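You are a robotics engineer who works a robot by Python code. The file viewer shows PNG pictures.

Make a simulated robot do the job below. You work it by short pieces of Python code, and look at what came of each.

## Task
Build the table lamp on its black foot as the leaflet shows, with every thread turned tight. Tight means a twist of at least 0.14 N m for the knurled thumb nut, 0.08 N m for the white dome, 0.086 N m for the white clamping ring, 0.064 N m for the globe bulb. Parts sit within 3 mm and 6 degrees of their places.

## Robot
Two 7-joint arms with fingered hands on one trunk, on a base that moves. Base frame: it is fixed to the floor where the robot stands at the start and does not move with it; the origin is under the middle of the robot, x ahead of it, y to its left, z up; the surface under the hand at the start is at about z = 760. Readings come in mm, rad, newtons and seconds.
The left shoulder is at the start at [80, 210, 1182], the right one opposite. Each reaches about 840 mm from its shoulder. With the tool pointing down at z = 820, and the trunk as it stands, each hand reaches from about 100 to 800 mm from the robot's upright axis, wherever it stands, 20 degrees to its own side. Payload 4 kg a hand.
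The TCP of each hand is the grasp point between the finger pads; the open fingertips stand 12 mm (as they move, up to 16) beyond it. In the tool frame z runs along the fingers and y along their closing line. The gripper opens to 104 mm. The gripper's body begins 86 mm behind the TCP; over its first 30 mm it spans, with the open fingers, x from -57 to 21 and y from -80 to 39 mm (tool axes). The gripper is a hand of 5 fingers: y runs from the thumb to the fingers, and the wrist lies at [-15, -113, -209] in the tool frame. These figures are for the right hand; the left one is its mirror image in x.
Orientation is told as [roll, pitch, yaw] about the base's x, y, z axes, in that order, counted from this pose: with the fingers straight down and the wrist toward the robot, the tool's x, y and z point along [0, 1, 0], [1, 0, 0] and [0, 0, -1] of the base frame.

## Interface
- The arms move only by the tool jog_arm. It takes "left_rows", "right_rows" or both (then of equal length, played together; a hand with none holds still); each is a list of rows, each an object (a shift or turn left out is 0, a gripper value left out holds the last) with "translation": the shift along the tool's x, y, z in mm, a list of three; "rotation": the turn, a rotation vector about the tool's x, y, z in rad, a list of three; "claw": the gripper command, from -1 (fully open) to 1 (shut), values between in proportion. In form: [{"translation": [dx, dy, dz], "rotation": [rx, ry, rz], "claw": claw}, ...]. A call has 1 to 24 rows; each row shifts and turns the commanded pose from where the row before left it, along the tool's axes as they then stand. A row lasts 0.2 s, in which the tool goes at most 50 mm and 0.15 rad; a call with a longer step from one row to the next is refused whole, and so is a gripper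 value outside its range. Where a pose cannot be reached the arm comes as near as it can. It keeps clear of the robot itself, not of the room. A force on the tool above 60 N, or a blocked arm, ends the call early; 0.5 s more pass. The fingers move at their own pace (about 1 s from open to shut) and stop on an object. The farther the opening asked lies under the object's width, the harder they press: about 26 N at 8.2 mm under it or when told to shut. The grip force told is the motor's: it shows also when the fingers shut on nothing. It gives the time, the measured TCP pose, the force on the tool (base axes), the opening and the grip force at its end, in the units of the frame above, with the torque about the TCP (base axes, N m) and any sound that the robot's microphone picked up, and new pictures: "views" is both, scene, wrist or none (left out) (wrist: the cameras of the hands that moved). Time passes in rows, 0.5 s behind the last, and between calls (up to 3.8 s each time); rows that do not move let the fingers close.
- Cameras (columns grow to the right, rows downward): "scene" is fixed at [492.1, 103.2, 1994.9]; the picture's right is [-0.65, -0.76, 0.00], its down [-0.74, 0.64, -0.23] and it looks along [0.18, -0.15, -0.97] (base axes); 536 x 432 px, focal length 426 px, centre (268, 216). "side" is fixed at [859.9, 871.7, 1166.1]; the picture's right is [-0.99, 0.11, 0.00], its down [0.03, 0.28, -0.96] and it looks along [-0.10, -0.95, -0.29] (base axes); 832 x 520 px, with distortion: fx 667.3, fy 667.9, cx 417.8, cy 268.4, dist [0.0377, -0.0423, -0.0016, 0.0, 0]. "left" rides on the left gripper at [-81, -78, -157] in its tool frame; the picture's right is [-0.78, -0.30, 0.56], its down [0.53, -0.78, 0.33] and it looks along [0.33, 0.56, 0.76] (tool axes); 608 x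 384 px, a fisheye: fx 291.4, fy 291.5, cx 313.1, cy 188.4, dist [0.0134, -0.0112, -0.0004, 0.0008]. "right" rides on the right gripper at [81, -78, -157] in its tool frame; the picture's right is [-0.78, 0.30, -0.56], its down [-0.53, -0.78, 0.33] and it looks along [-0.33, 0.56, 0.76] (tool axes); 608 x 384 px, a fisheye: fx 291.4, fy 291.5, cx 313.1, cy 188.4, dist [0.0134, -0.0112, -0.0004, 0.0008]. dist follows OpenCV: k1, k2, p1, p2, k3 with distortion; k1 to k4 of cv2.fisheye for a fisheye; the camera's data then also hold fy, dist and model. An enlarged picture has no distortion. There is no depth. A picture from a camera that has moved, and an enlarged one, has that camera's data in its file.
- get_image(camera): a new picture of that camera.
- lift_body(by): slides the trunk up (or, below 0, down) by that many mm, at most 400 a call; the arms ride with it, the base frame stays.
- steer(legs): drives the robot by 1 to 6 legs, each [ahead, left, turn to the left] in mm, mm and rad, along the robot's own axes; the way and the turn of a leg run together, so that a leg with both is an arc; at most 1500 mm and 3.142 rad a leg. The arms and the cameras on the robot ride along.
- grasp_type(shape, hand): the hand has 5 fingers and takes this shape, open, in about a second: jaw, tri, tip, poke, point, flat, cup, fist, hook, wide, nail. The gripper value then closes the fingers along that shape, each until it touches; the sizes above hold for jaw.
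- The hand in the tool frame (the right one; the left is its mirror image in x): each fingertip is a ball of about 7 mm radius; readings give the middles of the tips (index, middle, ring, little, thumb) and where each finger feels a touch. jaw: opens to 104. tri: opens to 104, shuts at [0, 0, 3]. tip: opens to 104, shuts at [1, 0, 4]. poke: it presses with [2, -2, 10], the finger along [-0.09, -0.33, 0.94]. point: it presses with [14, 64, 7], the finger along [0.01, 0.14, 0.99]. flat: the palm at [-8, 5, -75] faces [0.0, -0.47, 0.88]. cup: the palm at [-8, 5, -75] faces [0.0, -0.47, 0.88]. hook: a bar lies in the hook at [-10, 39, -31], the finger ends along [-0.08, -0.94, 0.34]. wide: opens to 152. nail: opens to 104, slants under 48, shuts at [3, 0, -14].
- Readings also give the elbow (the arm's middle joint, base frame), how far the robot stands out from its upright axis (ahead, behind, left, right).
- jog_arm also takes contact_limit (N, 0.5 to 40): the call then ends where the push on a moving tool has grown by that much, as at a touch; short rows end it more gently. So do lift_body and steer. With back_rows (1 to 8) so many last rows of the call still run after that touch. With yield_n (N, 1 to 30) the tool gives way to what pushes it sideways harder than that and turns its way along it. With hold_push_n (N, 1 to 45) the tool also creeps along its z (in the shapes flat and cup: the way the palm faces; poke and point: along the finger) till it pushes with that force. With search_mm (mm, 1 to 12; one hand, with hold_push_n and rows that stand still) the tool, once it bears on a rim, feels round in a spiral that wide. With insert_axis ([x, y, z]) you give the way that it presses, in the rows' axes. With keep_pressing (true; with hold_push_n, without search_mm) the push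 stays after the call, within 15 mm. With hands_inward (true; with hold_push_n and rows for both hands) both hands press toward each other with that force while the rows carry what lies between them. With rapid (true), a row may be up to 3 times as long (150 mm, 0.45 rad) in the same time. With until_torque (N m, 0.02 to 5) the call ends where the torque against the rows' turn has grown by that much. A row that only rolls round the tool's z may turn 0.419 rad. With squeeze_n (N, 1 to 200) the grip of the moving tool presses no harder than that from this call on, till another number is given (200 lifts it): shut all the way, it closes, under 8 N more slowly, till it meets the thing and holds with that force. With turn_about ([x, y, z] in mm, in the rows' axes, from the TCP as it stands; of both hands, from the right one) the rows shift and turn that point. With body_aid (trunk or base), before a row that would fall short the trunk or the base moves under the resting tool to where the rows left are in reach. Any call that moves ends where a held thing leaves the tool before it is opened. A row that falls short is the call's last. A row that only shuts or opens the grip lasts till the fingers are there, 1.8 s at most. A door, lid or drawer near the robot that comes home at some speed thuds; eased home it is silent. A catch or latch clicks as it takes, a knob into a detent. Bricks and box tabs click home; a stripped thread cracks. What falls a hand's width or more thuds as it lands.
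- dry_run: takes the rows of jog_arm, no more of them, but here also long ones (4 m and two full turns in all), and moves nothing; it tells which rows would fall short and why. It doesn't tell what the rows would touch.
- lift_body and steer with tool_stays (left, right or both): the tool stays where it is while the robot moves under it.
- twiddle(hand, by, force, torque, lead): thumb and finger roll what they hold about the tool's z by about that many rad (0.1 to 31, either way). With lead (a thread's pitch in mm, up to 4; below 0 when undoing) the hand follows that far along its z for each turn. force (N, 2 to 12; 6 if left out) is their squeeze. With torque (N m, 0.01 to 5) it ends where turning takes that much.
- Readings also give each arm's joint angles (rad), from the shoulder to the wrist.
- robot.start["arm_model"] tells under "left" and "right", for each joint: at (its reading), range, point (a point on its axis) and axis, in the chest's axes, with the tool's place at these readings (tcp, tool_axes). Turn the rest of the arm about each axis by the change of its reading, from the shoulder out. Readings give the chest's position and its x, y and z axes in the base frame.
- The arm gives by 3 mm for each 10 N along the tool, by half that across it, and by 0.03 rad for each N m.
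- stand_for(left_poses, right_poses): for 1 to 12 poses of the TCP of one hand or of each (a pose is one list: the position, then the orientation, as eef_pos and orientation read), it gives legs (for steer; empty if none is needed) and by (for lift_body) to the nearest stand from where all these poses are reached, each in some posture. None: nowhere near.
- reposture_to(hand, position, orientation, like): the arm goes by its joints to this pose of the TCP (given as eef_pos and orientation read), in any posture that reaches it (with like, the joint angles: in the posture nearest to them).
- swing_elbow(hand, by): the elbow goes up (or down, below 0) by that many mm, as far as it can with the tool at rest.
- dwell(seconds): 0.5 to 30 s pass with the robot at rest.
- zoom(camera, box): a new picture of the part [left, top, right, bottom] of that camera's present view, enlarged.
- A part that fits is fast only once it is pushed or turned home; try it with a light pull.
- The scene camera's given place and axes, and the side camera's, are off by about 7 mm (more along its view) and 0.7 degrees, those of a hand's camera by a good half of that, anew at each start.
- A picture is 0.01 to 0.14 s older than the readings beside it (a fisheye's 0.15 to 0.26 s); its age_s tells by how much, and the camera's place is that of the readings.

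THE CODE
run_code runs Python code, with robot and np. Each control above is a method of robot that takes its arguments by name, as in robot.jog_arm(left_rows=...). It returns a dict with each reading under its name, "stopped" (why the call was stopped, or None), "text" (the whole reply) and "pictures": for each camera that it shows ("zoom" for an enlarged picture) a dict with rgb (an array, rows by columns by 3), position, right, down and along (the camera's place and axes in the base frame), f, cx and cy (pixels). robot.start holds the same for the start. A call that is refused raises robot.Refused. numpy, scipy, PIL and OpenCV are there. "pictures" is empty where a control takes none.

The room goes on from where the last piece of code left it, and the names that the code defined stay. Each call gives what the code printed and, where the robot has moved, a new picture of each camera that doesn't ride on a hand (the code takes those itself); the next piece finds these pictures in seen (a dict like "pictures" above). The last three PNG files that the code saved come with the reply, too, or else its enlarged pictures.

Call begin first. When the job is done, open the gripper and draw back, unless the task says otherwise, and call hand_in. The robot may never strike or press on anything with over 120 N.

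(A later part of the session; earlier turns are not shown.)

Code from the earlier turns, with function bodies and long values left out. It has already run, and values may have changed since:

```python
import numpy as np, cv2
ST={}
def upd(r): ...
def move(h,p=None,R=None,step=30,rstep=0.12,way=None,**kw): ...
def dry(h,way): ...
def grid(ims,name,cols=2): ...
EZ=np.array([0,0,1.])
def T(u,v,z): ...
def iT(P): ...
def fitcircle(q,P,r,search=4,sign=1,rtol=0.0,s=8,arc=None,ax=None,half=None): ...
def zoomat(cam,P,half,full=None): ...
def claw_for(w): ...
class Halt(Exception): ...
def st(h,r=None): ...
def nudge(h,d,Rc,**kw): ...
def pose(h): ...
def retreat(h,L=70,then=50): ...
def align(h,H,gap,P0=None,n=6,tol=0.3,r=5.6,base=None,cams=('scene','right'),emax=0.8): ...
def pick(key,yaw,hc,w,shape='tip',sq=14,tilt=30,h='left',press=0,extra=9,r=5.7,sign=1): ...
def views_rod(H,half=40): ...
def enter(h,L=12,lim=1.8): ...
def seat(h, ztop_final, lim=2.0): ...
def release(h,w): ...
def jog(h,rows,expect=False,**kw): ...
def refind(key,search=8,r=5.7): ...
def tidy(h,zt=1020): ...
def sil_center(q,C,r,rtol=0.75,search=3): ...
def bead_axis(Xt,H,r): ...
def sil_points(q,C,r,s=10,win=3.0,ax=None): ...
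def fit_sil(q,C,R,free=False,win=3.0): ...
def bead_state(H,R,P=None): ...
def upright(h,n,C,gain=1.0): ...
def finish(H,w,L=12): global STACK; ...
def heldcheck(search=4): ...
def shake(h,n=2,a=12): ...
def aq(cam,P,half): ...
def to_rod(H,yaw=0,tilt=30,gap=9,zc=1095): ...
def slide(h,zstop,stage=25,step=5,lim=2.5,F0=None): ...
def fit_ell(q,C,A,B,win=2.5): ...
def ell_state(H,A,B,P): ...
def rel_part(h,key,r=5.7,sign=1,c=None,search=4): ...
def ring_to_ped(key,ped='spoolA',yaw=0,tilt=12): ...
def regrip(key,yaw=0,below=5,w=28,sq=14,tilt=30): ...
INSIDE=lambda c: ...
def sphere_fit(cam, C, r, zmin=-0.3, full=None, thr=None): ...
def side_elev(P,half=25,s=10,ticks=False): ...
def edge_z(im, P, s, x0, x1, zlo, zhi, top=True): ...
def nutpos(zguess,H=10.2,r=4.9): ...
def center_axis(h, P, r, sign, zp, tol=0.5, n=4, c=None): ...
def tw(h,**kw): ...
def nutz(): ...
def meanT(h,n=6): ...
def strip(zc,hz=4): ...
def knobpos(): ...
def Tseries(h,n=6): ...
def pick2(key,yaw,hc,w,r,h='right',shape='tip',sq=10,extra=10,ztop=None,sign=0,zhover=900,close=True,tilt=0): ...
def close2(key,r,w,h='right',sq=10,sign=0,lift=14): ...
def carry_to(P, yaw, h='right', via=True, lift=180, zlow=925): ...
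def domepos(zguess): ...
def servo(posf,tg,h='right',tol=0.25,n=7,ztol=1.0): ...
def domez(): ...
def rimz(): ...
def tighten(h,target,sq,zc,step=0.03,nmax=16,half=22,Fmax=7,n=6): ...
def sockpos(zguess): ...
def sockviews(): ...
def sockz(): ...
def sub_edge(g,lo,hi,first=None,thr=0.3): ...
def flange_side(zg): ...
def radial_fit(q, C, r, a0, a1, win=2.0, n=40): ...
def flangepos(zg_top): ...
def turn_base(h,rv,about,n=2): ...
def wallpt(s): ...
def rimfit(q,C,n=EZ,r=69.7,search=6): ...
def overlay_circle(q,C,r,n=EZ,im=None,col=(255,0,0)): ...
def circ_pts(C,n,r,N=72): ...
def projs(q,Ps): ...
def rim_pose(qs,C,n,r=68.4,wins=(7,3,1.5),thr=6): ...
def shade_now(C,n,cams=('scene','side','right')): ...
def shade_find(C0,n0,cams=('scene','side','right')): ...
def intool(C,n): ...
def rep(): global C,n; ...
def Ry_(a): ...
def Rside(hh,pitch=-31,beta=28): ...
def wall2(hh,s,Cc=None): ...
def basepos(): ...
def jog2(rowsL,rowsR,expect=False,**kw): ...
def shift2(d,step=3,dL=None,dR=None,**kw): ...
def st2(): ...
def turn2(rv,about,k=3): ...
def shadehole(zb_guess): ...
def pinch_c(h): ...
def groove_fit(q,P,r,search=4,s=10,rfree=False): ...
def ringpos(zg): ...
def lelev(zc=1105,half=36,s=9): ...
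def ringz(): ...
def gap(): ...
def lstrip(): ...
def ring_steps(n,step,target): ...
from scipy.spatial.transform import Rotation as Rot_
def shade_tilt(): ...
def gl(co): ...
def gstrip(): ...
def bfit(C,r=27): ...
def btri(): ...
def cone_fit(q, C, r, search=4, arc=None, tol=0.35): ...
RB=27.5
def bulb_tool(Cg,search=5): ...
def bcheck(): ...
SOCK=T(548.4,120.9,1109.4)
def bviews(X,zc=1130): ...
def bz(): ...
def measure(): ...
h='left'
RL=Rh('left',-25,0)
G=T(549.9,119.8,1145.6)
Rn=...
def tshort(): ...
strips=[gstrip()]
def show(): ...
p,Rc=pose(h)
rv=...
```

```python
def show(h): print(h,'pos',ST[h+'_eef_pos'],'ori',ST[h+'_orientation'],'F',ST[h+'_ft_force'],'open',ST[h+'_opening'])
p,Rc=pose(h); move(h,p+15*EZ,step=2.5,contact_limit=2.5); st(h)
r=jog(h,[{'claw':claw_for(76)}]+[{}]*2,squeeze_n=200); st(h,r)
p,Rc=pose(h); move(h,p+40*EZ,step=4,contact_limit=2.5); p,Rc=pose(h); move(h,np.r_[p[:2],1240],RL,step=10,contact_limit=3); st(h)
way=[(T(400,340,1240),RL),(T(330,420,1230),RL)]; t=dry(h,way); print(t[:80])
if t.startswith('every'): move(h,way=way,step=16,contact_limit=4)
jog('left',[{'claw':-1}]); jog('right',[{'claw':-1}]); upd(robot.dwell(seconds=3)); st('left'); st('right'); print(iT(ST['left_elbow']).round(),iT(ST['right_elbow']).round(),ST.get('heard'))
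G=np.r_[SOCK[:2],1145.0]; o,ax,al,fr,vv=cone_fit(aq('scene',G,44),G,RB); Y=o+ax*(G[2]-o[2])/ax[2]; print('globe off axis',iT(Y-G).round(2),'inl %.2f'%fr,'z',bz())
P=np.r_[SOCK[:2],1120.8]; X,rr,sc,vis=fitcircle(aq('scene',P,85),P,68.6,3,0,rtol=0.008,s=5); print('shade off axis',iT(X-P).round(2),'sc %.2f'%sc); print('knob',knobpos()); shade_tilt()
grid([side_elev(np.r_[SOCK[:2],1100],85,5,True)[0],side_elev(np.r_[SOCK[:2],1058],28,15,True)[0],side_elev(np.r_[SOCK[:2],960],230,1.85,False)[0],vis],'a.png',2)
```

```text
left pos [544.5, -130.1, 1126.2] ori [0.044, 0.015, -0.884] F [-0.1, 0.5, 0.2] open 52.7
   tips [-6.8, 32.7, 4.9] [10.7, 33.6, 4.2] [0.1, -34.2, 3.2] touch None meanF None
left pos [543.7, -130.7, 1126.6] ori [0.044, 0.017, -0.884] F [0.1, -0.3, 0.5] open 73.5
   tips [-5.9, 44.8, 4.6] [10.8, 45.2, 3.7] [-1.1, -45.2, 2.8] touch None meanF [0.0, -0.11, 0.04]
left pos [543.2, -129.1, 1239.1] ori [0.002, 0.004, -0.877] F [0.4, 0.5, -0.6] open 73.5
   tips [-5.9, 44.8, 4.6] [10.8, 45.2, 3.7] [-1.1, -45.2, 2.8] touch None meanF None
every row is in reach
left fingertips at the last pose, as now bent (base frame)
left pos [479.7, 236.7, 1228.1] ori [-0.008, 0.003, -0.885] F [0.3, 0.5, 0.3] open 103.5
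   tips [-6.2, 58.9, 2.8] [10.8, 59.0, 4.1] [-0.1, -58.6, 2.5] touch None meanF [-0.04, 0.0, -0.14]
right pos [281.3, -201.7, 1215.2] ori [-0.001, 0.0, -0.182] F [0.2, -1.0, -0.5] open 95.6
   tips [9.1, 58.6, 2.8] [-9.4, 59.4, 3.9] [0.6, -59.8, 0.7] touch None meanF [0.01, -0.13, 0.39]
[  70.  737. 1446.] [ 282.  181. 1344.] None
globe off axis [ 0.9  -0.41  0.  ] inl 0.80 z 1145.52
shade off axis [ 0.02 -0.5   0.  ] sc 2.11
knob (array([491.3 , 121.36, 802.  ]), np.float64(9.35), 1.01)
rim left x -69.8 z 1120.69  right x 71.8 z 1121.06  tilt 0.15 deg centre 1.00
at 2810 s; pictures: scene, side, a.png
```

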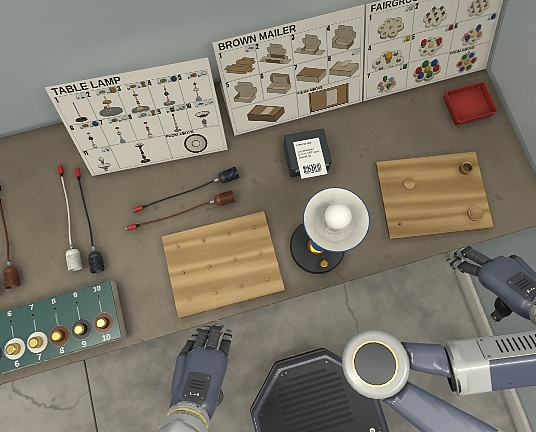

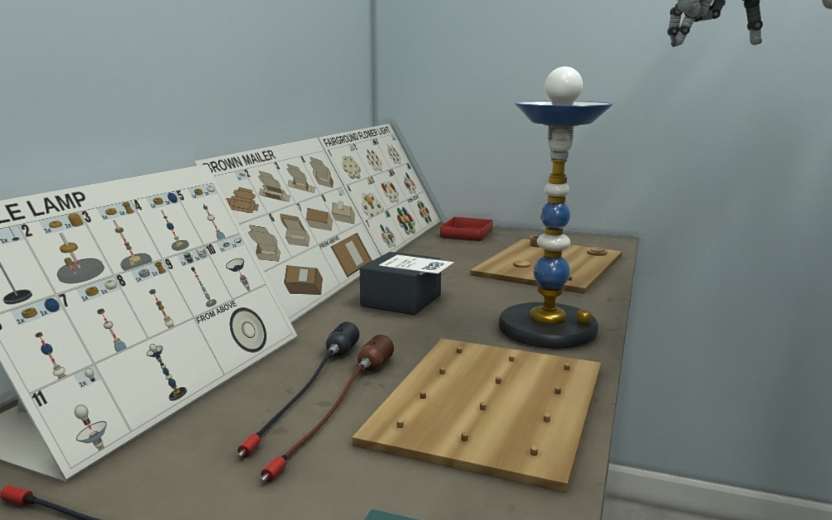

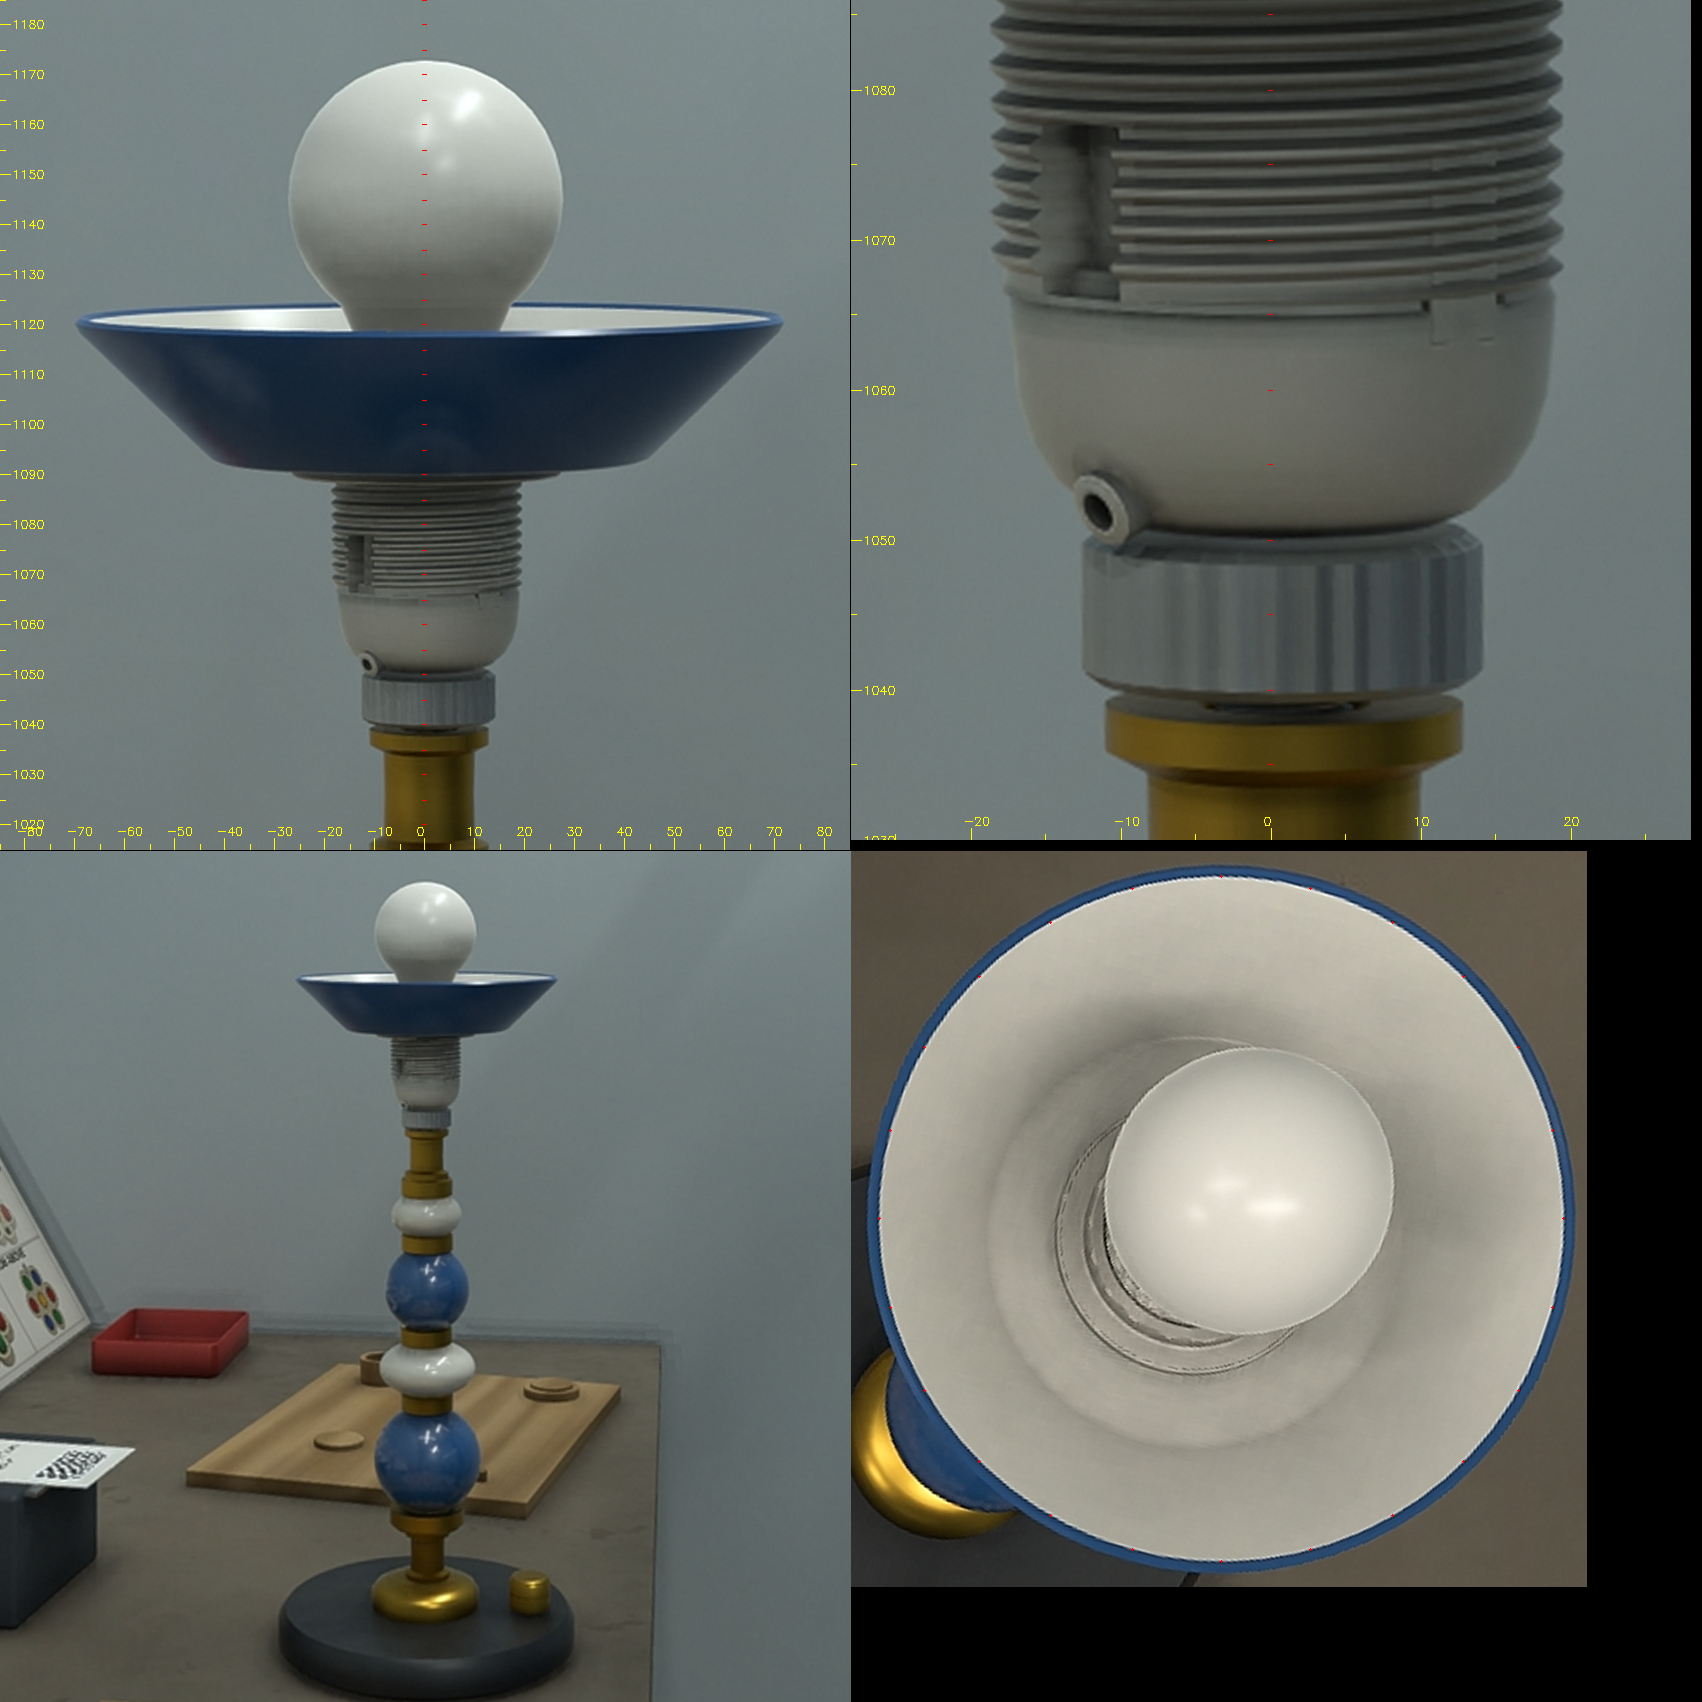

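Request:
hand_in()

```text
Handed in.
```

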